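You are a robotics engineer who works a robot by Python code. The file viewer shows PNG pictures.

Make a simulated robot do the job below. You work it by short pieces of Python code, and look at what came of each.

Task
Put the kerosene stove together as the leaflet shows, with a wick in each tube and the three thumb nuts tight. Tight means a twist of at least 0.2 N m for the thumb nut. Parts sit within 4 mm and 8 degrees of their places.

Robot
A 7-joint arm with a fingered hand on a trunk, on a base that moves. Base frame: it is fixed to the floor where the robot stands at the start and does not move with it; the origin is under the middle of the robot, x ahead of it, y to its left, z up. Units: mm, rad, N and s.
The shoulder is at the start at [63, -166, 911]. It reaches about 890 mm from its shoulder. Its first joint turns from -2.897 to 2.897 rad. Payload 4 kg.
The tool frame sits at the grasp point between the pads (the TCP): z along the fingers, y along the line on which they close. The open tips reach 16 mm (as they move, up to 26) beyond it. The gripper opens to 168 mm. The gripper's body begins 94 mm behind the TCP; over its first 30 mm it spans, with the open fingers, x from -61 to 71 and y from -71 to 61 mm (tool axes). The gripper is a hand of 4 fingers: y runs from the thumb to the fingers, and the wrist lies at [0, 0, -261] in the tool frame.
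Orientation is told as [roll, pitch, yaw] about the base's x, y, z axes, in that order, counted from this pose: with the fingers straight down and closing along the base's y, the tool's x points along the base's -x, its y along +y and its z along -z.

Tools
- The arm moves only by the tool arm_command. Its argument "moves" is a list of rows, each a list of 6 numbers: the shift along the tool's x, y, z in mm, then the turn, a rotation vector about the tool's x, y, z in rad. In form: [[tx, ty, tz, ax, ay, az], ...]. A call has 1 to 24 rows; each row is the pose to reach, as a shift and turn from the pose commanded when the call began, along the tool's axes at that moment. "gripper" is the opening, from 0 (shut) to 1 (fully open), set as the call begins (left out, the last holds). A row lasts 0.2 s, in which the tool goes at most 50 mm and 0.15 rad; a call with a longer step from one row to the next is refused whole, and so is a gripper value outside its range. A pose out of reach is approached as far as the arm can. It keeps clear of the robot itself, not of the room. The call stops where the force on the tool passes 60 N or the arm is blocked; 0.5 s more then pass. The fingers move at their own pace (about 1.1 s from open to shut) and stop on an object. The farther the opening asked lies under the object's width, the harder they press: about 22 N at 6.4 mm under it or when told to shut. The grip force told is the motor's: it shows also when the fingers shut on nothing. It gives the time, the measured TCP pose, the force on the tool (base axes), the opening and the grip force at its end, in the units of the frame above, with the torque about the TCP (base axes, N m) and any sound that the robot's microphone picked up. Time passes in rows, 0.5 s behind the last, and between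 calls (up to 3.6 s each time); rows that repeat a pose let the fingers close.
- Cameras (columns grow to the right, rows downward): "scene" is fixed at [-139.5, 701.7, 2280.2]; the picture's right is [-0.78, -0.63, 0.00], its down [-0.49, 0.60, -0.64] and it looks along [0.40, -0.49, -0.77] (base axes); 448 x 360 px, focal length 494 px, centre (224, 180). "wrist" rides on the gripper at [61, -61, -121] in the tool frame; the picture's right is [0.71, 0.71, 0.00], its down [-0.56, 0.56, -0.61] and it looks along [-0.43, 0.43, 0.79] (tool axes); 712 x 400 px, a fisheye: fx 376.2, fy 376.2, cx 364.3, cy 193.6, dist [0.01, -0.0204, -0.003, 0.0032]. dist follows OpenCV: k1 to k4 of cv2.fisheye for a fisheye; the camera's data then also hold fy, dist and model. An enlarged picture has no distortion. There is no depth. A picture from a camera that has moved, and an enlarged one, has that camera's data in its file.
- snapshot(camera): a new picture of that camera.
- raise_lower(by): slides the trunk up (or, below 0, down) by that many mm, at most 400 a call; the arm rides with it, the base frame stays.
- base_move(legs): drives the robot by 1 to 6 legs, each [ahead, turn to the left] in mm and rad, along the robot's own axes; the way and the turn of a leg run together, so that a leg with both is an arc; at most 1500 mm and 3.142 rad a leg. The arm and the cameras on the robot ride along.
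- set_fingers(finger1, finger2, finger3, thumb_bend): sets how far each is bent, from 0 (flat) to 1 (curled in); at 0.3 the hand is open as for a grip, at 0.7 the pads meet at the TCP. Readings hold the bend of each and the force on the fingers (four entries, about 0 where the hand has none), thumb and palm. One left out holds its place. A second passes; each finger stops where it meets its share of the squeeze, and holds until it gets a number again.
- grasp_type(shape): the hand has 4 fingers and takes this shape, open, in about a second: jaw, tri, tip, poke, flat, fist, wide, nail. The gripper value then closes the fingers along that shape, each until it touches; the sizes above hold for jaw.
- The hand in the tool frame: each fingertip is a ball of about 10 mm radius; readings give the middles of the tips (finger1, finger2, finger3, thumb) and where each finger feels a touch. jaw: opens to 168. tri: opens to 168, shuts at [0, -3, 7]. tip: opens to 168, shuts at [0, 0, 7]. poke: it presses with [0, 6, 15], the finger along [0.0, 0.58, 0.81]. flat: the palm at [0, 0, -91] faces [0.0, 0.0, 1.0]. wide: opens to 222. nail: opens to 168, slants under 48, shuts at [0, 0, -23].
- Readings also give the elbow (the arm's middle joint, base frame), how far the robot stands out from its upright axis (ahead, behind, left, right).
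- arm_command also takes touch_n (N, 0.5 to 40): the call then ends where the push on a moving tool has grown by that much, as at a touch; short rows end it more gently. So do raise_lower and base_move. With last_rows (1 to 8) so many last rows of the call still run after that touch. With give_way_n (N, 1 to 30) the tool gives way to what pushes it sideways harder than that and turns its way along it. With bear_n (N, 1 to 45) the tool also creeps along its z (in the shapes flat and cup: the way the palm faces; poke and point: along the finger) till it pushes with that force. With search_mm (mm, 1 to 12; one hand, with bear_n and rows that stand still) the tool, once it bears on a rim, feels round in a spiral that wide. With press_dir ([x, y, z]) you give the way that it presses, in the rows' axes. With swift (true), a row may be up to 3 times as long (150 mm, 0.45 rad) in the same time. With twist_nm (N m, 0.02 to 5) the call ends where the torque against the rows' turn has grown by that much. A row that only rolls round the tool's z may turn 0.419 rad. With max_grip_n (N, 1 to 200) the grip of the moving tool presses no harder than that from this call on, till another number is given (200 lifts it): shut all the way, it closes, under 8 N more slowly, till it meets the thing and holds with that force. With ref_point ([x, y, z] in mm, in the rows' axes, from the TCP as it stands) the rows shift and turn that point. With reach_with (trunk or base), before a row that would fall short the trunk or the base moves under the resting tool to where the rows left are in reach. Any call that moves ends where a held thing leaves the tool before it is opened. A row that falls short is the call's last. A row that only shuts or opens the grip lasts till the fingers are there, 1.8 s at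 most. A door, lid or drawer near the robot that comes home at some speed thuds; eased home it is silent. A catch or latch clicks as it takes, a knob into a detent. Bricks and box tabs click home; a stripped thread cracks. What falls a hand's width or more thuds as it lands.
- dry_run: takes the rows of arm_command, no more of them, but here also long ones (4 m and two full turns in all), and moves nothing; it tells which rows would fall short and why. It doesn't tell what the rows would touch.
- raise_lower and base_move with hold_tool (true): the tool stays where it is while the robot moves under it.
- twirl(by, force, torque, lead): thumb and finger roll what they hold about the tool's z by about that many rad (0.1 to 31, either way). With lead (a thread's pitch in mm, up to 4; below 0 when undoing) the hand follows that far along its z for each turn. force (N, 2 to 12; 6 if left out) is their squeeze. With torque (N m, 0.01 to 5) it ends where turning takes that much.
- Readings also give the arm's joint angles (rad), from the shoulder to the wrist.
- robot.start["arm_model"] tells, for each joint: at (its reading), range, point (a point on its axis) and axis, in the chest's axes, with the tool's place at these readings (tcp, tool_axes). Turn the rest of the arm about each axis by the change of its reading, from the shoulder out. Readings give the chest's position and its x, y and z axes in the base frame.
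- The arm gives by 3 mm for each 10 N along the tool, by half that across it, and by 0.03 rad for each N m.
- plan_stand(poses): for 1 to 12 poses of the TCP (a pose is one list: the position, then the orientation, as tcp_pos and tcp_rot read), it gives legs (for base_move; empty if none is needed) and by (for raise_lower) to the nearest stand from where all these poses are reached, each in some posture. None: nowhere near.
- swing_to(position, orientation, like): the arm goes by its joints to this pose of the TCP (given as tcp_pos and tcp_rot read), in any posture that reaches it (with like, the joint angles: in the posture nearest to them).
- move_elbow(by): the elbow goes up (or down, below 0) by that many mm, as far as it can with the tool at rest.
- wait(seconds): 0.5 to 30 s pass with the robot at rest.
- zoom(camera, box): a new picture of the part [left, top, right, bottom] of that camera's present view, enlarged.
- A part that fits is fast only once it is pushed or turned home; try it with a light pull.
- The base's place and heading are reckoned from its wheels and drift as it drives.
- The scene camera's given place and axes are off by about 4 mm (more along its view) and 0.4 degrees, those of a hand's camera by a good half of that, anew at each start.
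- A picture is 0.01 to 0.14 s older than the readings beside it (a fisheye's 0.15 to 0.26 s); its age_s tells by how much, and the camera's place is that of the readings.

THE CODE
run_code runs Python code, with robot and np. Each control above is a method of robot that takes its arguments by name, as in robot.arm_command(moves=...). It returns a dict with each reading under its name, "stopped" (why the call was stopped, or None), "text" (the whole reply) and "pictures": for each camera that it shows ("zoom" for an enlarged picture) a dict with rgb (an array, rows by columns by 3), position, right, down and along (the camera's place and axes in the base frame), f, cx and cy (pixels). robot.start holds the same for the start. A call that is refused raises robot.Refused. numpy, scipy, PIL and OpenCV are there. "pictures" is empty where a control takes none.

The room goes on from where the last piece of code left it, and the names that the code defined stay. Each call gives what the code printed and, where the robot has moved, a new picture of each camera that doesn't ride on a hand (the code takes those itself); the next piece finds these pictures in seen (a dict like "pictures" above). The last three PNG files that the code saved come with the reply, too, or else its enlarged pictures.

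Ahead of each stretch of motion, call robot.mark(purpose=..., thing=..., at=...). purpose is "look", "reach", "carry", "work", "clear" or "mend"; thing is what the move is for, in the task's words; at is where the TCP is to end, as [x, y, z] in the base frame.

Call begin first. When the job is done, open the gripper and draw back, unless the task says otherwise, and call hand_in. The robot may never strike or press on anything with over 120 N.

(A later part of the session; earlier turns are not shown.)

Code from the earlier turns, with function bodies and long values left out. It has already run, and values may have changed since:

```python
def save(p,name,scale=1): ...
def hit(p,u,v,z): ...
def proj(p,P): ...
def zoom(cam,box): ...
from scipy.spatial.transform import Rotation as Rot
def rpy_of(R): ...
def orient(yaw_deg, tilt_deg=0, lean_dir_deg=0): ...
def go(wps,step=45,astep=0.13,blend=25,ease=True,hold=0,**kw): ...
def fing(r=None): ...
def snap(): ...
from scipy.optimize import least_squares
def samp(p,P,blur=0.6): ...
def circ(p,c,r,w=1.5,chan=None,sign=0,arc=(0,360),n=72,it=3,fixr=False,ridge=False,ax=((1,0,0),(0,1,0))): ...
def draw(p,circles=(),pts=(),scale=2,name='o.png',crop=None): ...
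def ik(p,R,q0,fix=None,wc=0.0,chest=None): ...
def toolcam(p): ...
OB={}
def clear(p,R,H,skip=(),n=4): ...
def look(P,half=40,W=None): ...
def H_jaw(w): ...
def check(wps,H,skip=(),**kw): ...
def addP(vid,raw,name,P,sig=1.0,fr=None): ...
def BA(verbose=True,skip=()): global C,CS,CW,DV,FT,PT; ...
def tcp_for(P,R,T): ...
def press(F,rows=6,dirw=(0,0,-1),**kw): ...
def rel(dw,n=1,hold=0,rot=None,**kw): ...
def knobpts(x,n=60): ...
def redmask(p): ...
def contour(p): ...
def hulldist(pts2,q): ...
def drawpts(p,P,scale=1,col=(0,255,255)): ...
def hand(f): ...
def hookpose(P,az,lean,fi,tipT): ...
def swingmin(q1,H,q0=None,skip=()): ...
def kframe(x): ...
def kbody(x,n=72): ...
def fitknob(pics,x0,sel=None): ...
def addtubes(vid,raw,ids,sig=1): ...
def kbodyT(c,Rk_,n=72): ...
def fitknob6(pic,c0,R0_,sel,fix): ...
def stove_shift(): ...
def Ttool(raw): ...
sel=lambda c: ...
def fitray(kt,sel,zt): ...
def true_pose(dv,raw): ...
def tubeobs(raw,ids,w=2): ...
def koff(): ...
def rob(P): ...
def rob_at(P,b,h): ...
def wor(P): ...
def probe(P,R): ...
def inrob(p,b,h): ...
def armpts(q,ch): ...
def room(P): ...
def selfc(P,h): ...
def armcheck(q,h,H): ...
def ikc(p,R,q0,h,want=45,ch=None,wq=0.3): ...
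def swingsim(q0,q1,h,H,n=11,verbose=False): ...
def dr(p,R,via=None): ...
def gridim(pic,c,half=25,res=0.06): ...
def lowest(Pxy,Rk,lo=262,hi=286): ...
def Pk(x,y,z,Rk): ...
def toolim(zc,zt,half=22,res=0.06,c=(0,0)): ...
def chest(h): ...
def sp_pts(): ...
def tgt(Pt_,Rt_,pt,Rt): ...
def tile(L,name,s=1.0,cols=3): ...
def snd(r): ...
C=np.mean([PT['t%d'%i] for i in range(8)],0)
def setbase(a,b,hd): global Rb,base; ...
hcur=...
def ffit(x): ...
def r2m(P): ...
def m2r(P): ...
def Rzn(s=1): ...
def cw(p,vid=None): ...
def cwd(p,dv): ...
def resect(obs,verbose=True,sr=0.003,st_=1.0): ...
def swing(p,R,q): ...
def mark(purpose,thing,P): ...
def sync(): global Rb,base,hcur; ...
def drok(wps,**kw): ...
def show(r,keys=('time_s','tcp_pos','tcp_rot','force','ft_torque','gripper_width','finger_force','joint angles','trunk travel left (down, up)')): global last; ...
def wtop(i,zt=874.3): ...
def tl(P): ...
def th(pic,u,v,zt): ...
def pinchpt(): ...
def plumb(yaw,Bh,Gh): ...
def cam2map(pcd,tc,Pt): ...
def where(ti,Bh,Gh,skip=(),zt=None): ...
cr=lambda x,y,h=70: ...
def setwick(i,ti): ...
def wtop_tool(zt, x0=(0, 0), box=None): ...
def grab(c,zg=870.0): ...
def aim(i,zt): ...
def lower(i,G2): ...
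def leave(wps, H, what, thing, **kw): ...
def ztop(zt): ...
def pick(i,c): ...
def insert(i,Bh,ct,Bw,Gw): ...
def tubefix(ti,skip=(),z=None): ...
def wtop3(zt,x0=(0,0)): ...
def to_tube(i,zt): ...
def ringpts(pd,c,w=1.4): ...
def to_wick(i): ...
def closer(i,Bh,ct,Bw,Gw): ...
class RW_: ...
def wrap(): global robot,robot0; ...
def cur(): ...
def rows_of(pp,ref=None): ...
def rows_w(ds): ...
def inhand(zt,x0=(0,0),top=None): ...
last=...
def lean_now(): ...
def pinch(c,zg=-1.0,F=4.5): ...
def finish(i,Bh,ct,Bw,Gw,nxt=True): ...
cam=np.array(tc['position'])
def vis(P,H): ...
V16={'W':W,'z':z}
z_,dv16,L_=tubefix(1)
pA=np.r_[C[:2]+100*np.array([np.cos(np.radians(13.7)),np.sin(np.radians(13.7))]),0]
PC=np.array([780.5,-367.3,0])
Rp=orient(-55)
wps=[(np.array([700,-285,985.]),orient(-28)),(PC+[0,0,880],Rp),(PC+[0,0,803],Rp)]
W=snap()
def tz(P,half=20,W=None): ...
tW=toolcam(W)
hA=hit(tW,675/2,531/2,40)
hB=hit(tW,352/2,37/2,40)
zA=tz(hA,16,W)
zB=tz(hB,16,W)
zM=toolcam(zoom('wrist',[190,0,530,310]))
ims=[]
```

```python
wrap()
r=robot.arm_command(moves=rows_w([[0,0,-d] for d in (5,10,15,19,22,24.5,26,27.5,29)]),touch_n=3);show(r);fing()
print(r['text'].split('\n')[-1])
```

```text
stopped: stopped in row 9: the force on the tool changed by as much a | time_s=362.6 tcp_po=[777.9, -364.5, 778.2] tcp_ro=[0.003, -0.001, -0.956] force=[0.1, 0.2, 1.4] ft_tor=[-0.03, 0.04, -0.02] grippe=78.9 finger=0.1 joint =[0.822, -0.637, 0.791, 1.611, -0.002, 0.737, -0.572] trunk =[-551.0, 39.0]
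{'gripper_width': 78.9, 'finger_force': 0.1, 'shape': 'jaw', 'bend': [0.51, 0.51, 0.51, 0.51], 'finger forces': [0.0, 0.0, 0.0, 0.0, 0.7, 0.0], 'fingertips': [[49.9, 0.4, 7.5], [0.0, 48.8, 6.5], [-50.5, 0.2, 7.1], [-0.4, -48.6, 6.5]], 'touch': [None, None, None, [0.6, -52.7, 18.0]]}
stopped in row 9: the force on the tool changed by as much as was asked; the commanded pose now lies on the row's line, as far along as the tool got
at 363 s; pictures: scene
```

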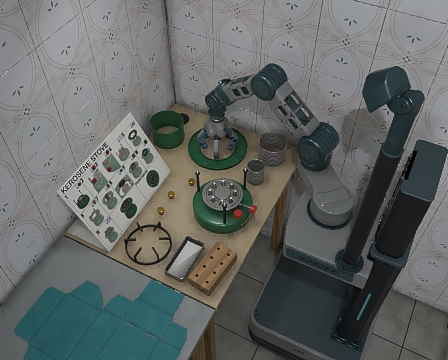

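```python
wrap()
r=robot.arm_command(moves=[[0.]*6]*2,gripper=98/168,max_grip_n=14);show(r);fing()
W=snap();save(W,'a.png',2)
```

```text
stopped: None | time_s=363.6 tcp_po=[777.9, -364.5, 778.0] tcp_ro=[0.003, -0.001, -0.956] force=[-0.2, -0.2, 0.5] ft_tor=[-0.02, 0.0, 0.0] grippe=97.7 finger=0.1 joint =[0.824, -0.637, 0.791, 1.611, -0.003, 0.735, -0.572] trunk =[-551.0, 39.0]
{'gripper_width': 97.7, 'finger_force': 0.1, 'shape': 'jaw', 'bend': [0.47, 0.47, 0.47, 0.47], 'finger forces': [0.0, 0.0, 0.0, 0.1, 0.0, 0.0], 'fingertips': [[58.2, 0.2, 7.0], [-0.6, 58.3, 7.0], [-57.7, 0.0, 7.3], [0.3, -58.1, 7.4]]}
at 364 s; pictures: scene, a.png
```

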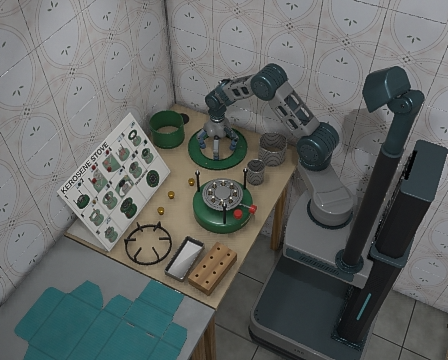

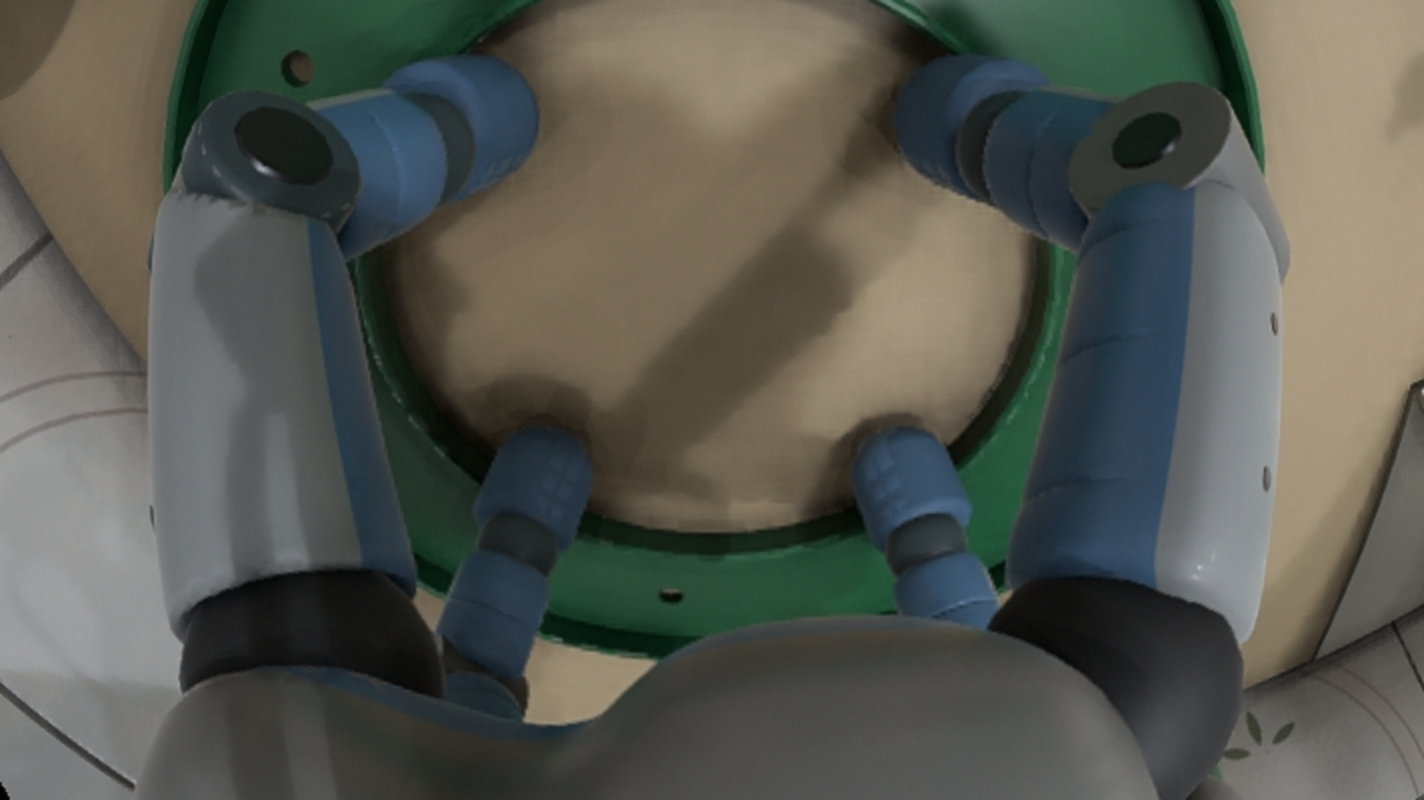

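```python
wrap()
r=robot.arm_command(moves=[[0.]*6]*3,gripper=110/168,bear_n=3);show(r);fing();print(r['text'].split('\n')[-1])
```

```text
stopped: None | time_s=364.9 tcp_po=[778.2, -365.0, 777.3] tcp_ro=[0.003, -0.001, -0.956] force=[0.5, -0.4, 2.7] ft_tor=[-0.02, 0.08, -0.09] grippe=109.6 finger=0.1 joint =[0.82, -0.635, 0.794, 1.609, -0.002, 0.737, -0.571] trunk =[-551.0, 39.0]
{'gripper_width': 109.6, 'finger_force': 0.1, 'shape': 'jaw', 'bend': [0.44, 0.44, 0.44, 0.44], 'finger forces': [1.9, 0.6, 0.8, 0.0, 1.6, 0.1], 'fingertips': [[64.5, 0.3, 7.6], [0.5, 64.1, 6.3], [-64.0, -0.4, 7.1], [0.8, -63.7, 7.4]], 'touch': [[70.9, -1.2, 11.4], [-1.0, 72.7, 9.5], [-70.5, 0.0, 16.7], [-0.3, -69.8, 15.8]]}
stops so far: 2
at 365 s; pictures: scene
```

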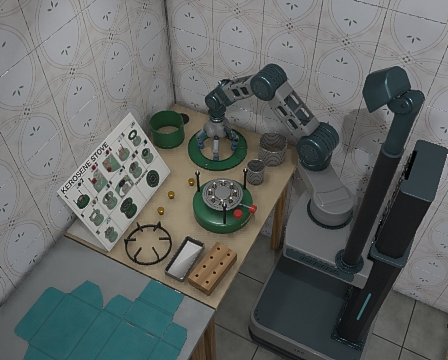

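```python
wrap()
r=robot.arm_command(moves=[[0.]*6]*2,gripper=117/168,bear_n=3);show(r);fing()
```

```text
stopped: None | time_s=370.7 tcp_po=[778.4, -364.9, 777.5] tcp_ro=[0.003, -0.001, -0.956] force=[0.5, -0.4, 2.8] ft_tor=[0.03, 0.09, 0.03] grippe=111.6 finger=0.1 joint =[0.82, -0.634, 0.794, 1.609, -0.003, 0.737, -0.572] trunk =[-551.0, 39.0]
{'gripper_width': 111.6, 'finger_force': 0.1, 'shape': 'jaw', 'bend': [0.44, 0.44, 0.44, 0.43], 'finger forces': [23.2, 24.4, 18.3, 0.0, 28.1, 0.0], 'fingertips': [[64.5, 0.3, 7.6], [0.5, 64.1, 6.3], [-64.6, 0.5, 7.7], [-0.2, -65.0, 6.6]], 'touch': [[74.1, 0.1, 8.3], [0.4, 72.1, 9.5], [-72.9, -0.1, 7.9], [-0.1, -73.4, 8.5]]}
at 371 s; pictures: scene
```

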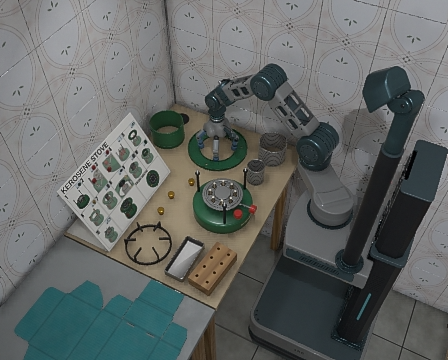

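```python
wrap()
def holes_tool(g,z0,W=None):
    W=W or snap();out=[];ims=[]
    for h_ in g:
        z_=tz(np.r_[h_[:2],z0],16,W);c,r,m,n=circ(z_,np.r_[h_[:2],z0],3.95,w=1.8,it=4);out.append(c);ims.append(draw(z_,[(c,r)],[],1,None));print(c.round(2),round(r,2),round(m,2),n)
    return out,ims
W=snap();tW=toolcam(W)
g0=[hit(tW,671/2,596/2,14.5),hit(tW,298/2,68/2,14.5)]
g1,ims=holes_tool(g0,14.5,W);print(np.linalg.norm(g1[0]-g1[1]))
mark('carry','top plate',np.r_[C[:2],940])
r=robot.arm_command(moves=rows_w([[0,0,d] for d in (3,8,15,15,15)]));show(r);fing()
g2,ims2=holes_tool(g1,14.5);print(np.linalg.norm(g2[0]-g2[1]))
tile(ims+ims2,'a.png',0.6,2)
```

```text
[-77.92  59.82  14.5 ] 3.12 0.22 57
[-14.7  -99.11  14.5 ] 4.76 0.21 63
171.03954419542114
stopped: None | time_s=372.2 tcp_po=[779.1, -362.6, 790.3] tcp_ro=[0.004, -0.001, -0.956] force=[-0.3, 0.1, -3.3] ft_tor=[-0.01, 0.02, 0.03] grippe=111.9 finger=0.2 joint =[0.82, -0.635, 0.761, 1.616, -0.003, 0.759, -0.571] trunk =[-551.0, 39.0]
{'gripper_width': 111.9, 'finger_force': 0.2, 'shape': 'jaw', 'bend': [0.44, 0.44, 0.44, 0.43], 'finger forces': [24.7, 26.0, 22.5, 0.1, 31.6, 0.0], 'fingertips': [[64.7, -0.7, 7.5], [0.5, 64.1, 6.3], [-64.6, 0.5, 7.7], [0.7, -65.8, 7.5]], 'touch': [[72.1, -0.1, 8.0], [-0.2, 72.0, 8.9], [-72.8, -0.2, 9.1], [-0.1, -73.8, 8.3]]}
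[-76.68  58.76  14.5 ] 3.92 0.01 72
[-16.69 -99.83  14.5 ] 3.89 0.18 62
169.5528963824537
at 372 s; pictures: scene, a.png
```

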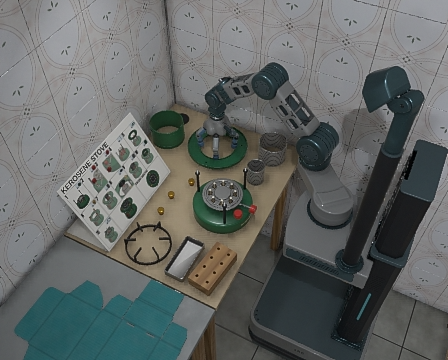

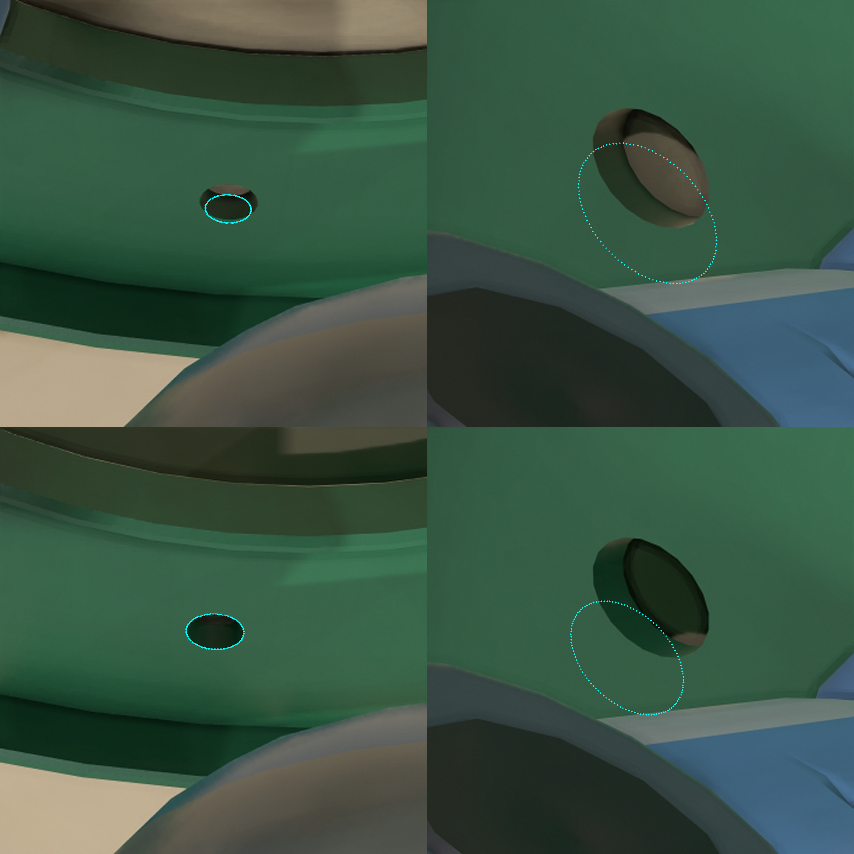

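```python
wrap()
W=snap()
zB=tz(np.r_[g1[1][:2],14.5],16,W);hB=hit(zB,(651-427)/0.6,(597-427)/0.6,14.5)
g2,ims=holes_tool([g2[0],hB],14.5,W);print(np.linalg.norm(g2[0]-g2[1]))
def green(rgb):
    f=rgb.astype(float);return f[...,1]-0.5*(f[...,0]+f[...,2])
zM=toolcam(zoom('wrist',[170,0,550,340]))
draw(zM,[((0,0,17.5),72.5),((0,0,8.5),72.5),((0,0,5.5),124)],[],2,'b.png');tile(ims,'a.png',0.6,2)
```

```text
[-76.69  58.76  14.5 ] 3.92 0.01 72
[ -11.33 -100.19   14.5 ] 3.94 0.01 72
171.86363315053077
at 372 s; pictures: b.png, a.png
```

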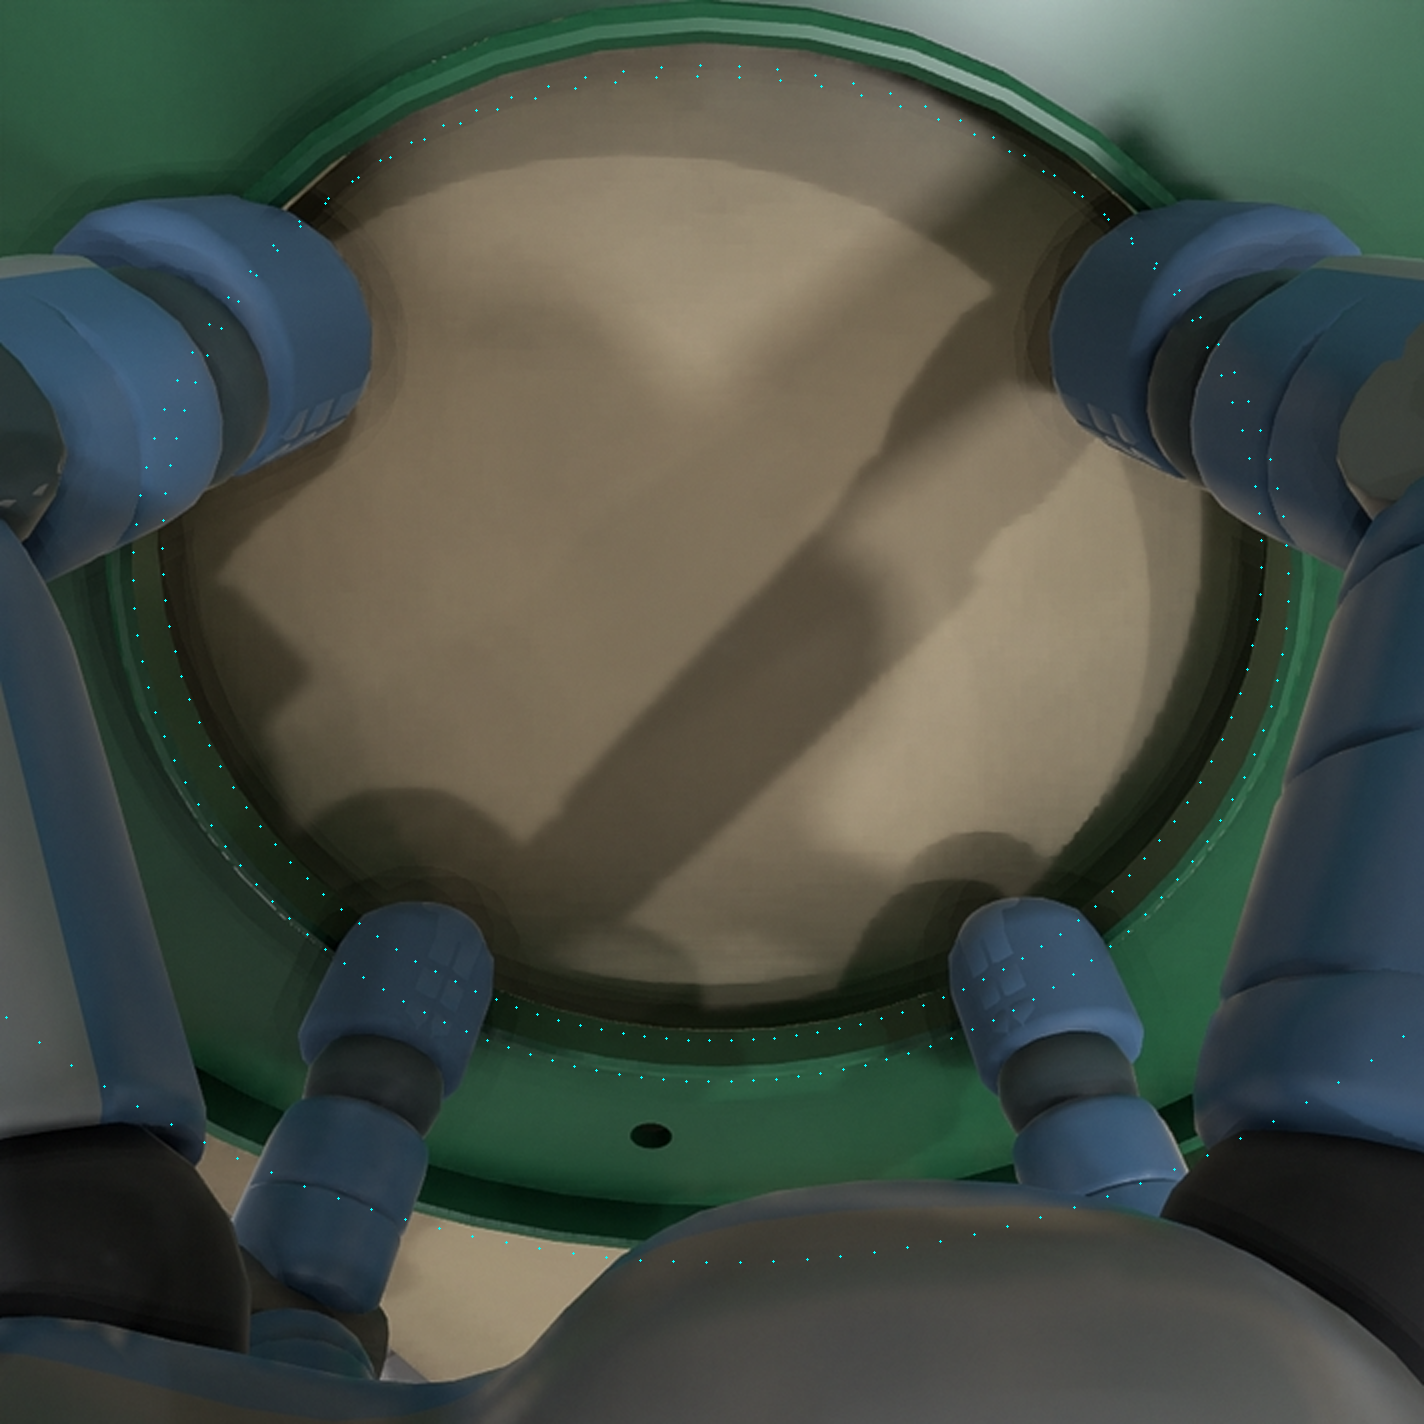

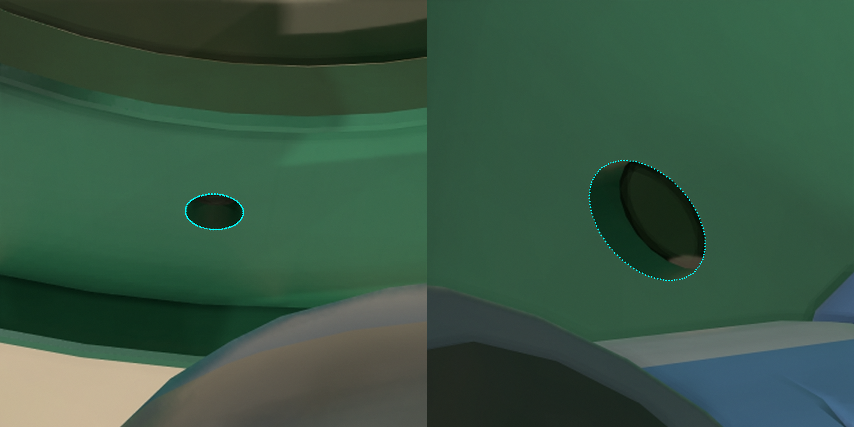

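```python
wrap()
def edgepts(p,c,r,arc,w=1.2,n=24,chan=None,sign=0):
    a=np.radians(np.linspace(arc[0],arc[1],n));d=np.stack([np.cos(a),np.sin(a),0*a],1);t=np.linspace(-w,w,61)
    v,ok=samp(p,np.array(c,float)+d[:,None,:]*(r+t)[None,:,None])
    if chan is not None: v=(v@np.array(chan,float))[...,None]
    g=np.gradient(v,axis=1);g=np.linalg.norm(g,axis=-1) if sign==0 else np.maximum(sign*g.sum(-1),0)
    j=g.argmax(1);m=ok.all(1)&(j>1)&(j<59)
    gw=np.maximum(g-0.6*g.max(1,keepdims=True),0)*(np.abs(np.arange(61)[None]-j[:,None])<=8)
    rr=r+(gw*t).sum(1)/np.maximum(gw.sum(1),1e-9)
    return (np.array(c,float)+d*rr[:,None])[m]
def polar(p,c,arc,r0,r1,res=0.06):
    a=np.radians(np.linspace(arc[0],arc[1],500));d=np.stack([np.cos(a),np.sin(a),0*a],1);t=np.arange(r0,r1,res)
    v,ok=samp(p,np.array(c,float)+d[None]*t[:,None,None]);return np.clip(v*1.6,0,255).astype(np.uint8)
ZS={}
c0=np.array([1.7,-1.0,9.6])
for k,a in dict(near=315,far=135,left=215,right=55).items():
    ZS[k]=tz(c0+73.5*np.array([np.cos(np.radians(a)),np.sin(np.radians(a)),0]),70,W)
ZS['near']=toolcam(zoom('wrist',[290,0,450,20]))
ims=[polar(zM,c0,(285,345),66,82),polar(ZS['far'],c0,(112,158),60,82),polar(ZS['left'],c0,(195,235),64,82),polar(ZS['right'],c0,(35,75),64,82)]
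tile(ims,'a.png',1,2);print({k:v['rgb'].shape for k,v in ZS.items()})
```

```text
{'near': (712, 712, 3), 'far': (712, 712, 3), 'left': (712, 712, 3), 'right': (712, 712, 3)}
at 372 s; pictures: a.png
```

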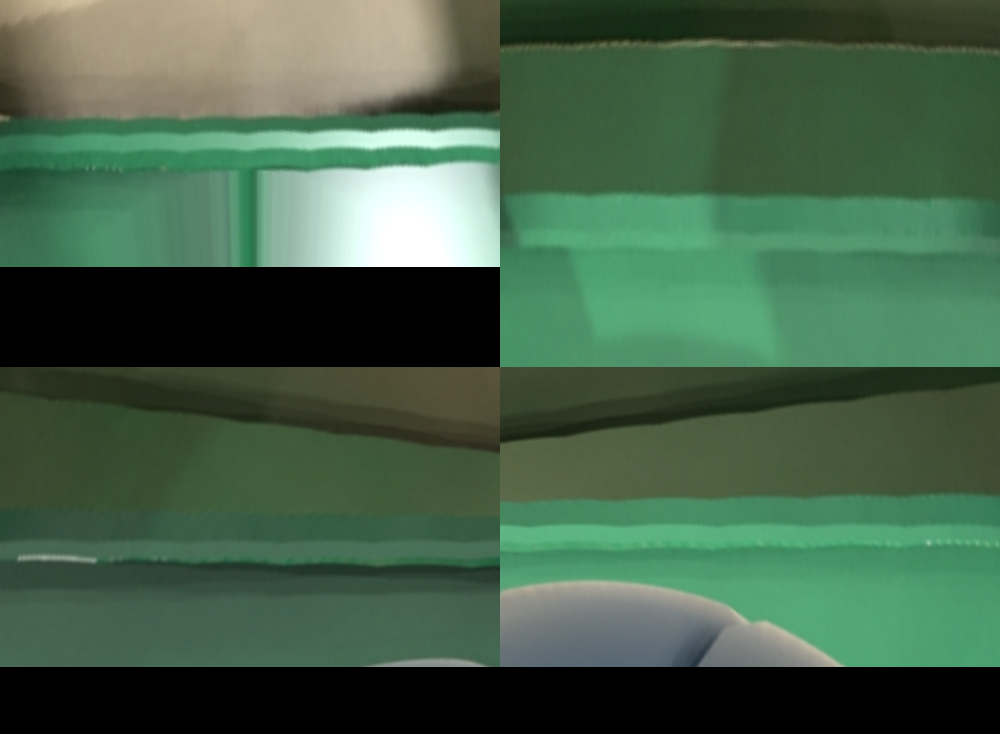

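```python
wrap()
E1=np.vstack([edgepts(zM,c0,72.9,(288,342),0.7,chan=(1,0,0),sign=-1),edgepts(ZS['far'],c0,71.7,(116,154),0.8,chan=(0,1,0),sign=1),edgepts(ZS['left'],c0,72.7,(200,235),0.7,chan=(-1,0,1),sign=1),edgepts(ZS['right'],c0,71.8,(37,72),0.7,chan=(-1,1,0),sign=1)])
c1=c0+[0,0,7.6]
E2=np.vstack([edgepts(ZS['far'],c0,62.8,(116,154),1.0,chan=(0,1,0),sign=1),edgepts(ZS['left'],c1,73,(200,235),1.5,chan=(-1,1,0),sign=1),edgepts(ZS['right'],c1,73,(37,72),1.5,chan=(0,1,0),sign=1)])
def onplane(P,o,n):
    d=P-cam;return cam+d*(((o-cam)@n)/(d@n))[:,None]
def pres(x,E1,E2,Hh,dims=None):
    Rr=Rot.from_rotvec([x[3],x[4],0]).as_matrix();n=Rr[:,2];o=x[:3]   # o: centre of the floor's top
    rin,h1,h2=x[6:9] if dims is None else dims
    r1=np.linalg.norm(onplane(E1,o-h1*n,n)-(o-h1*n),axis=1)-rin
    r2=np.linalg.norm(onplane(E2,o+h2*n,n)-(o+h2*n),axis=1)-rin
    Hp=np.array([o+Rr@[100*np.cos(x[5]+k*2*np.pi/3),100*np.sin(x[5]+k*2*np.pi/3),0] for k in range(len(Hh))])
    return np.r_[r1,r2,5*(onplane(np.array(Hh),o,n)-Hp).ravel(),(h2-3)*3]
s=least_squares(pres,[1.5,-1,15.6,0,0,np.radians(142.5),72.5,5,3],args=(E1,E2,g2),loss='soft_l1',f_scale=0.2)
print(s.x.round(4),np.median(np.abs(s.fun)).round(3),np.abs(s.fun).max().round(2),len(E1),len(E2))
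J=s.jac;print(np.sqrt(np.diag(np.linalg.inv(J.T@J)))*0.15);XP=s.x.copy()
```

```text
[ 1.46 -1.33 15.49  0.   -0.    2.49 72.86  5.06  3.06] 0.044 0.67 92 60
[0.04 0.05 0.04 0.   0.   0.   0.04 0.05 0.05]
at 372 s; pictures: none, as the robot has not moved
```

```python
wrap()
print(XP[3:6]*1000)
Rpl=Rot.from_rotvec([XP[3],XP[4],0]).as_matrix()
HT=np.array([XP[:3]+Rpl@[100*np.cos(XP[5]+k*2*np.pi/3),100*np.sin(XP[5]+k*2*np.pi/3),3.0] for k in range(3)])  # holes' lower mouths
PS=np.array([PT['pA'],PT['pB'],PT['pC']])
def fitpose(A,B):
    Rr=Rot.align_vectors(B-B.mean(0),A-A.mean(0))[0].as_matrix();return B.mean(0)-Rr@A.mean(0),Rr
pT,RT=fitpose(HT,PS);print(pT,rpy_of(RT),(pT+HT@RT.T-PS).round(2))
p,R=cur()
ring=np.array([[113*np.cos(a),113*np.sin(a),10,12] for a in np.linspace(0,6.28,40)]+[[85*np.cos(a),85*np.sin(a),10,10] for a in np.linspace(0,6.28,30)])
off=np.array([1.0,-2.0,-1.0])
wps=[(np.r_[p[:2],880],R),(np.array([752,-338,990.]),orient(-48)),(pT+off+[0,0,32],RT),(pT+off+[0,0,9],RT)]
drok(wps,blend=25);check(wps,np.vstack([H_jaw(117),ring]),blend=25,skip=('plate','table'))
mark('carry','top plate',pT+[0,0,-18])
r=go(wps,step=32,astep=0.1,blend=25,hold=1);fing()
W=snap();save(W,'a.png',2)
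```

```text
[   2.17   -0.87 2485.45]
[ 561.67 -134.94  959.29] [ 0.    0.   -0.42] [[ 0. -0. -0.]
 [ 0.  0.  0.]
 [ 0. -0. -0.]]
[('postC', (5.8, [563.0, -137.0, 967.0])), ('drum', (24.3, [781.0, -365.0, 797.0])), ('postB', (26.1, [647.0, -226.0, 990.0])), ('postA', (26.5, [639.0, -218.0, 990.0])), ('wallR', (52.2, [772.0, -356.0, 915.0]))]
stopped: None | time_s=376.1 tcp_po=[561.1, -133.7, 963.2] tcp_ro=[0.007, -0.001, -0.414] force=[-0.9, 0.2, -3.3] ft_tor=[0.03, 0.0, -0.03] grippe=111.9 finger=0.1 joint =[0.565, -1.161, -0.073, 2.147, -0.002, 1.061, -0.332] trunk =[-551.0, 39.0]
{'gripper_width': 111.9, 'finger_force': 0.1, 'shape': 'jaw', 'bend': [0.44, 0.44, 0.44, 0.43], 'finger forces': [24.8, 26.6, 24.7, 0.1, 30.5, 0.0], 'fingertips': [[64.7, -0.7, 7.5], [0.5, 64.1, 6.3], [-64.6, 0.5, 7.7], [0.7, -65.8, 7.5]], 'touch': [[73.9, -0.5, 8.2], [-0.1, 72.0, 8.6], [-73.0, -0.3, 8.4], [-0.1, -74.6, 8.7]]}
at 376 s; pictures: scene, a.png
```

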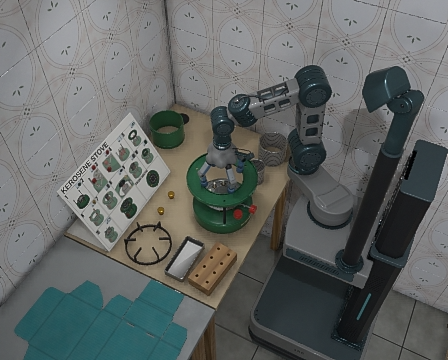

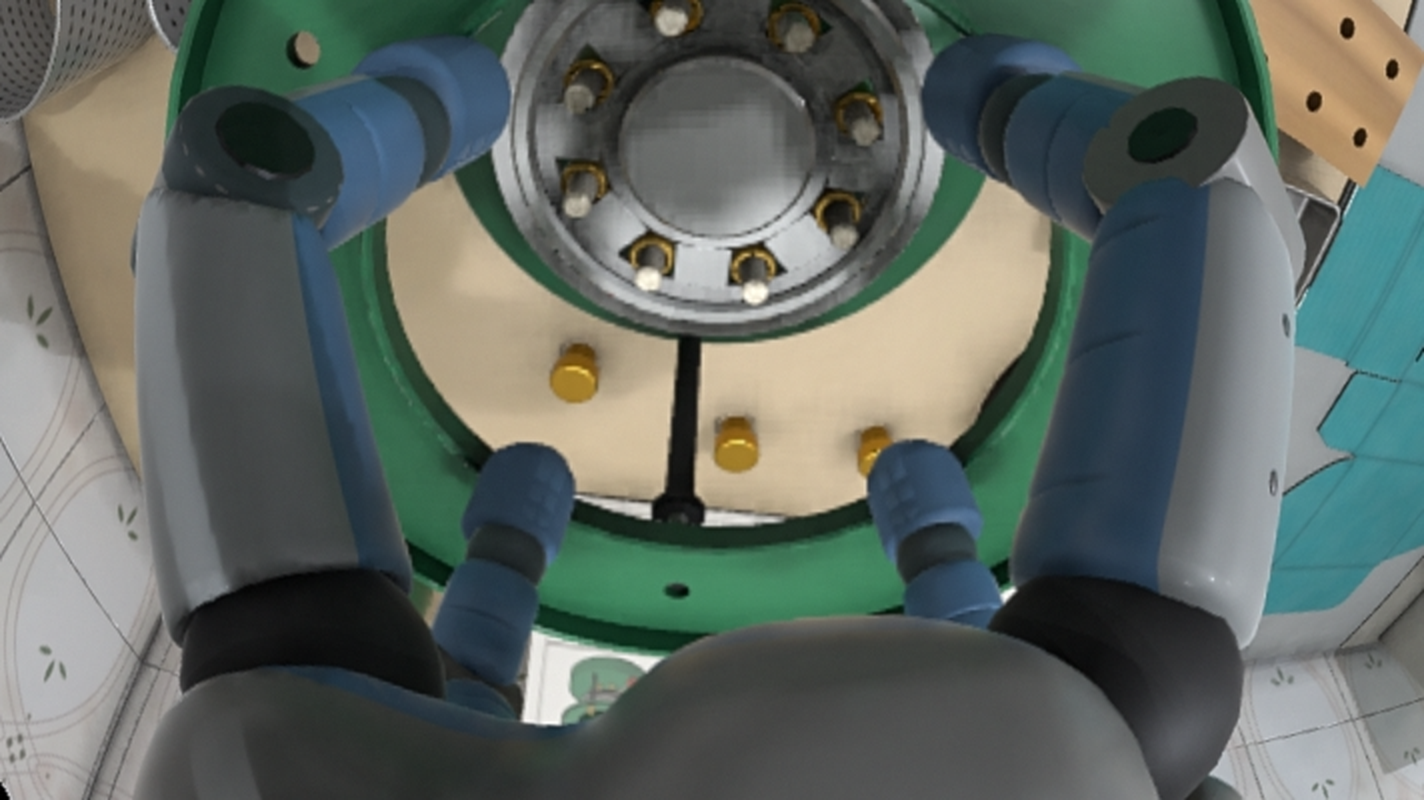

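```python
wrap()
def platecheck():
    pt,Rt=lean_now();print('true tcp',pt.round(2),np.round(rpy_of(Rt),4))
    g,ims=holes_tool(g2,14.5)
    print('holes - studs');print((pt+HT@Rt.T-PS).round(2))
    return pt,Rt,ims
pt,Rt,ims=platecheck()
W=snap();zc=tz((np.array([*PT['pA'][:2],923])-pt)@Rt,25,W)
ims.append(drawpts(zc,(np.array([[*(PT['pA'][:2]+9*np.array([np.cos(a),np.sin(a)])),923] for a in np.linspace(0,6.28,60)])-pt)@Rt))
tile(ims,'a.png',0.7)
```

```text
rims [47, 42, 29, 46, 26, 54, 54, 54] dv [-0.3  0.5  0.4] [0.12 2.05 2.54] mad 0.2
true tcp [ 562.91 -133.78  966.06] [ 0.01 -0.   -0.42]
[-76.66  58.8   14.5 ] 3.91 0.02 72
[ -11.34 -100.09   14.5 ] 3.94 0.01 72
holes - studs
[[1.32 1.16 7.16]
 [1.28 1.21 6.5 ]
 [1.33 1.22 6.65]]
at 376 s; pictures: a.png
```

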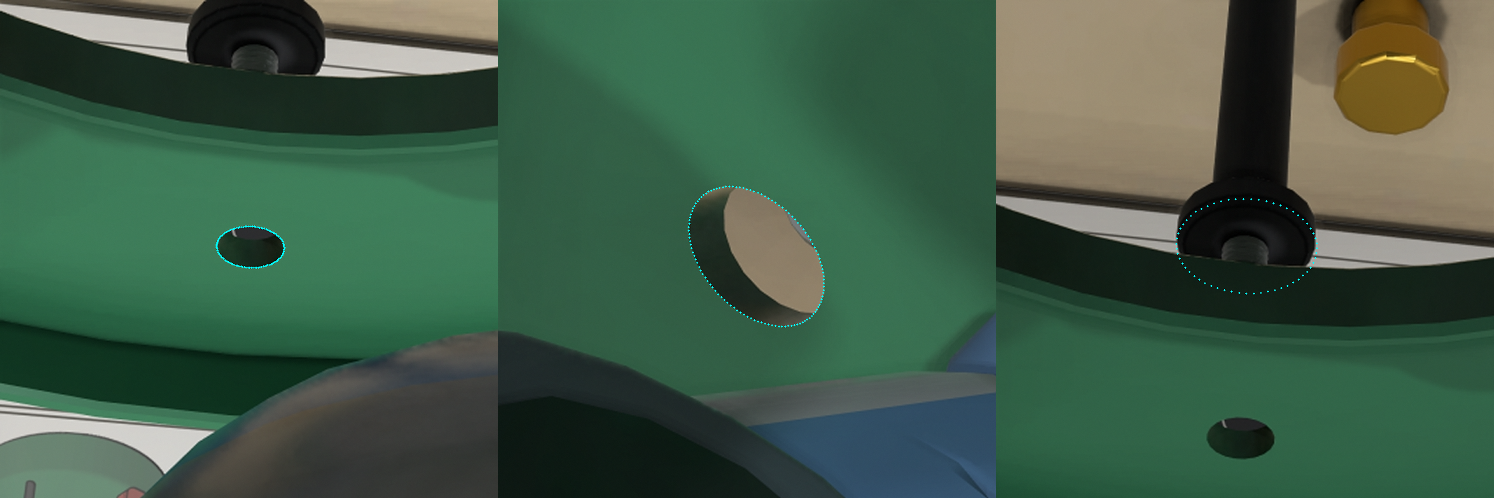

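```python
wrap()
r=robot.arm_command(moves=rows_w([[-1.3,-1.2,-2],[-1.3,-1.2,-4],[-1.3,-1.2,-5]]),touch_n=3);show(r)
pt,Rt,ims=platecheck();tile(ims,'a.png',0.7)
```

```text
stopped: None | time_s=376.9 tcp_po=[560.3, -134.6, 960.8] tcp_ro=[0.006, -0.002, -0.414] force=[0.3, 0.1, -3.1] ft_tor=[0.02, 0.01, 0.01] grippe=111.9 finger=0.0 joint =[0.569, -1.162, -0.072, 2.159, -0.005, 1.047, -0.332] trunk =[-551.0, 39.0]
rims [50, 45, 39, 42, 18, 54, 55, 55] dv [-0.5  0.9  0.8] [-0.14 -0.24 -1.05] mad 0.21
true tcp [ 561.52 -135.59  959.82] [ 0.01  0.   -0.42]
[-76.65  58.8   14.5 ] 3.91 0.02 71
[ -11.34 -100.1    14.5 ] 3.94 0.02 72
holes - studs
[[-0.13 -0.47  0.82]
 [ 0.   -0.61  0.09]
 [-0.19 -0.65  0.66]]
at 377 s; pictures: scene, a.png
```

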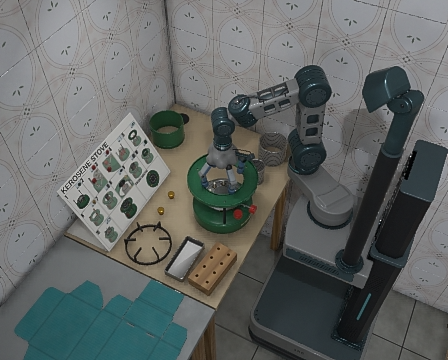

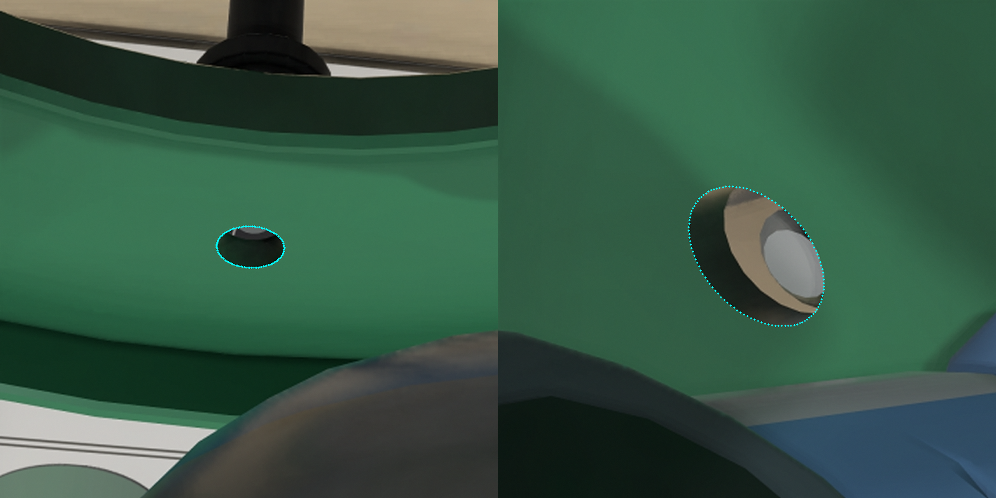

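```python
wrap()
r=robot.arm_command(moves=rows_w([[0.1,0.6,-d] for d in (1,3,6,10,14,16.5,18,19.5,21)]),touch_n=4.5);show(r);fing();print(r['text'].split('\n')[-1])
pt,Rt=lean_now();print((pt+HT@Rt.T-PS).round(2))
W=snap();tile([tz(g2[0],20,W),tz(g2[1],20,W)],'a.png',0.7)
```

```text
stopped: stopped in row 9: the force on the tool changed by as much a | time_s=379.5 tcp_po=[558.7, -135.3, 941.5] tcp_ro=[0.004, 0.0, -0.412] force=[0.3, 0.1, -0.1] ft_tor=[0.04, -0.07, -0.01] grippe=111.9 finger=0.1 joint =[0.565, -1.162, -0.04, 2.192, -0.002, 0.986, -0.332] trunk =[-551.0, 39.0]
{'gripper_width': 111.9, 'finger_force': 0.1, 'shape': 'jaw', 'bend': [0.44, 0.44, 0.44, 0.43], 'finger forces': [24.8, 27.0, 24.8, 0.0, 30.8, 0.0], 'fingertips': [[64.7, -0.7, 7.5], [0.5, 64.1, 6.3], [-64.6, 0.5, 7.7], [0.7, -65.8, 7.5]], 'touch': [[73.4, 0.5, 7.6], [-0.5, 71.4, 9.1], [-72.7, 0.1, 8.2], [0.2, -74.0, 7.9]]}
stopped in row 9: the force on the tool changed by as much as was asked; the commanded pose now lies on the row's line, as far along as the tool got
rims [50, 43, 50, 49, 28, 54, 54, 54] dv [-0.5  0.7  0.7] [-0.64  1.26 -0.  ] mad 0.26
[[ -0.75  -0.05 -16.79]
 [ -0.77  -0.03 -16.88]
 [ -0.74  -0.02 -17.07]]
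at 379 s; pictures: scene, a.png
```

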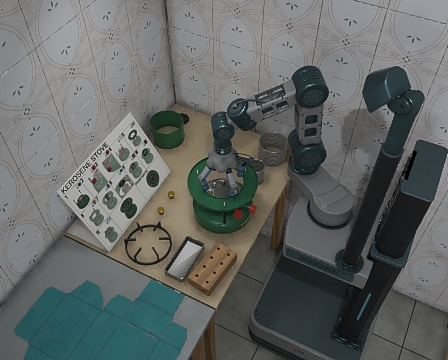

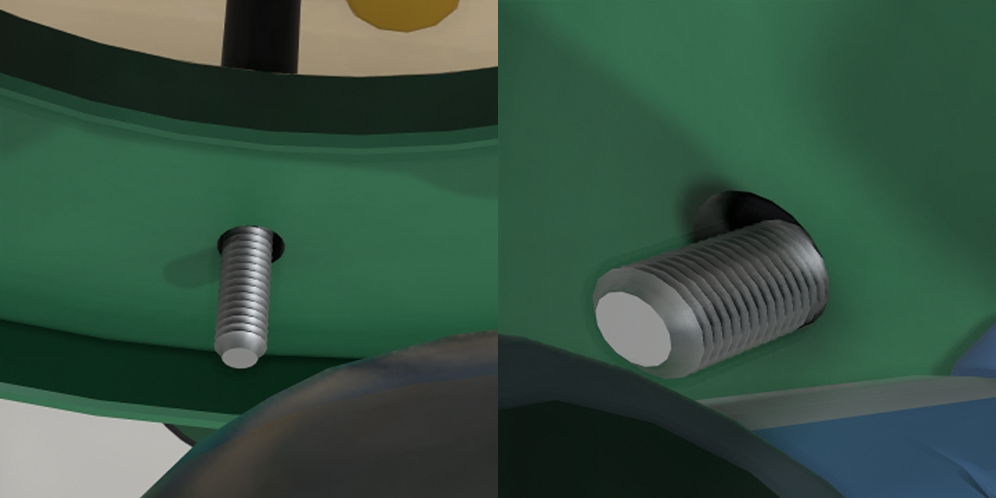

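```python
wrap()
def sd_ring(P,c,r0,r1,z0,z1):
    r=np.linalg.norm(P[:,:2]-np.asarray(c)[:2],axis=1);dr=np.maximum(r0-r,r-r1);dz=np.maximum(z0-P[:,2],P[:,2]-z1)
    return np.hypot(np.maximum(dr,0),np.maximum(dz,0))+np.minimum(np.maximum(dr,dz),0)
OB['plate']=lambda P:np.minimum(np.minimum(sd_ring(P,C,73,125,923.5,927),sd_ring(P,C,122,125,923.5,936)),sd_ring(P,C,73,76,923.5,933))
for k in('cap','knob'): print(k,clear(np.array([470,-114,900.]),orient(0),np.array([[0,0,0,0.]]),n=40)[:3]);break
Hn=H_jaw(42+7)
for nk in('n1','n2','n3'):
    for ps in (20,35,50,65,80):
        print(nk,ps,[clear(np.r_[PT[nk][:2],zz],orient(ps),Hn,skip=('table','nut'+nk[1]),n=2) for zz in(786,830,880)])
z=zoom('scene',[190,95,260,185]);save(z,'a.png',2)
```

```text
cap [(23.5, 'plate'), (43.4, 'burner'), (45.8, 'bowl')]
n1 20 [[(-6.6, 'triv'), (16.0, 'plate')], [(14.2, 'triv'), (18.1, 'plate')], [(38.5, 'plate'), (59.0, 'triv')]]
n1 35 [[(-6.0, 'triv'), (21.2, 'nut2')], [(14.6, 'triv'), (32.0, 'plate')], [(32.1, 'plate'), (59.2, 'triv')]]
n1 50 [[(-0.5, 'triv'), (29.9, 'nut2')], [(17.3, 'triv'), (45.5, 'nut2')], [(31.6, 'plate'), (60.2, 'triv')]]
n1 65 [[(9.4, 'triv'), (33.6, 'nut2')], [(22.3, 'triv'), (47.2, 'plate')], [(36.9, 'plate'), (62.4, 'triv')]]
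n1 80 [[(5.5, 'triv'), (24.6, 'nut2')], [(20.3, 'triv'), (42.4, 'nut2')], [(47.4, 'plate'), (61.5, 'triv')]]
n2 20 [[(14.3, 'plate'), (16.2, 'nut1')], [(16.4, 'plate'), (31.1, 'postA')], [(5.3, 'plate'), (27.1, 'postA')]]
n2 35 [[(21.2, 'nut1'), (24.7, 'tank')], [(21.8, 'plate'), (28.0, 'postA')], [(7.0, 'plate'), (24.0, 'postA')]]
n2 50 [[(27.6, 'plate'), (29.9, 'nut1')], [(20.8, 'plate'), (34.8, 'postA')], [(14.7, 'plate'), (30.8, 'postA')]]
n2 65 [[(28.4, 'plate'), (30.3, 'leaf')], [(21.8, 'plate'), (41.2, 'postA')], [(27.1, 'plate'), (44.3, 'postA')]]
n2 80 [[(24.6, 'nut1'), (25.9, 'leaf')], [(20.8, 'plate'), (42.4, 'nut1')], [(19.7, 'plate'), (54.0, 'postA')]]
n3 20 [[(-2.9, 'plate'), (3.5, 'tank')], [(-11.0, 'plate'), (20.3, 'postA')], [(-11.3, 'plate'), (36.5, 'postA')]]
n3 35 [[(-2.4, 'plate'), (13.2, 'tank')], [(-10.4, 'plate'), (18.5, 'postA')], [(-6.1, 'plate'), (19.8, 'postA')]]
n3 50 [[(-2.9, 'plate'), (9.2, 'postA')], [(-11.0, 'plate'), (9.2, 'postA')], [(-10.8, 'plate'), (5.2, 'postA')]]
n3 65 [[(-2.4, 'plate'), (0.9, 'tank')], [(-10.4, 'plate'), (4.0, 'postA')], [(-11.3, 'plate'), (-0.0, 'postA')]]
n3 80 [[(-3.2, 'tank'), (-2.9, 'plate')], [(-11.0, 'plate'), (13.6, 'postA')], [(-11.3, 'plate'), (9.6, 'postA')]]
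at 379 s; pictures: a.png
```

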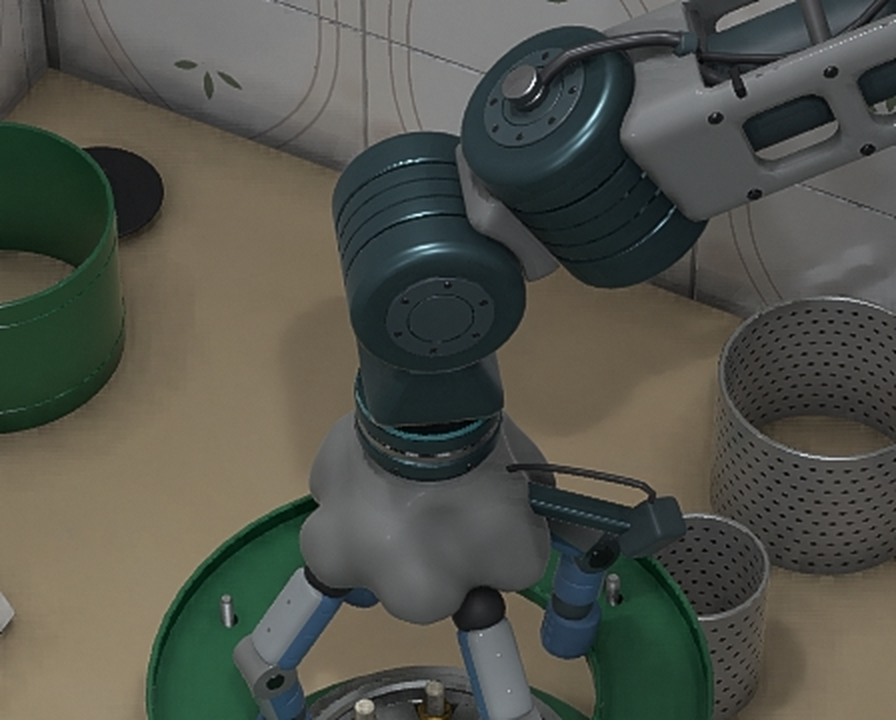

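```python
wrap()
p,R=cur();Rn=orient(60);N=PT['n2'][:2]
wps=[(np.r_[p[:2],985],R),(np.r_[N+[-12,-3],992],orient(56)),(np.r_[N,930],Rn),(np.r_[N,818],Rn)]
drok(wps+[(np.r_[N,785],Rn)],blend=25)
sync();q,e=ik(np.r_[N,786],Rn,last['joint angles'],chest=chest(hcur));print(q.round(2),e,armcheck(q,hcur,Hn))
mark('clear','top plate',np.r_[p[:2],985])
r=robot.arm_command(moves=[[0.]*6]*1,gripper=42/168,max_grip_n=6);show(r);fing()
check(wps,Hn,blend=25)
mark('reach','thumb nut',np.r_[N,786])
r=go(wps,blend=25,hold=1);fing()
W=snap();save(W,'a.png',2)
```

```text
[ 0.43 -0.83  0.87  1.42 -0.    0.85 -1.99] 6.357894595368647e-06 {'room': 6, 'things': 11, 'self': 331}
stopped: None | time_s=380.2 tcp_po=[558.6, -135.2, 941.3] tcp_ro=[0.004, 0.0, -0.412] force=[-0.5, 0.3, -0.9] ft_tor=[0.03, -0.02, 0.01] grippe=81.5 finger=0.1 joint =[0.565, -1.162, -0.04, 2.194, -0.002, 0.984, -0.332] trunk =[-551.0, 39.0]
{'gripper_width': 81.5, 'finger_force': 0.1, 'shape': 'jaw', 'bend': [0.5, 0.51, 0.5, 0.51], 'finger forces': [0.1, 0.0, 0.0, 0.0, 0.0, 0.0], 'fingertips': [[50.7, -0.8, 7.3], [0.3, 50.0, 6.3], [-50.9, 0.3, 7.3], [-0.4, -50.0, 7.8]]}
[('plate', (20.8, [749.0, -54.0, 823.0])), ('postA', (26.9, [615.0, -112.0, 987.0]))]
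stopped: None | time_s=384.2 tcp_po=[747.3, -53.6, 818.3] tcp_ro=[0.004, -0.002, 1.046] force=[0.1, -0.3, -0.3] ft_tor=[-0.01, -0.03, -0.03] grippe=41.2 finger=0.1 joint =[0.456, -0.855, 0.806, 1.403, -0.005, 0.93, -1.986] trunk =[-551.0, 39.0]
{'gripper_width': 41.2, 'finger_force': 0.1, 'shape': 'jaw', 'bend': [0.6, 0.6, 0.6, 0.6], 'finger forces': [0.1, 0.0, 0.1, 0.1, 0.0, 0.0], 'fingertips': [[30.6, 0.9, 6.5], [0.1, 30.6, 6.8], [-30.0, -0.1, 7.4], [-0.1, -30.1, 7.0]]}
at 384 s; pictures: scene, a.png
```

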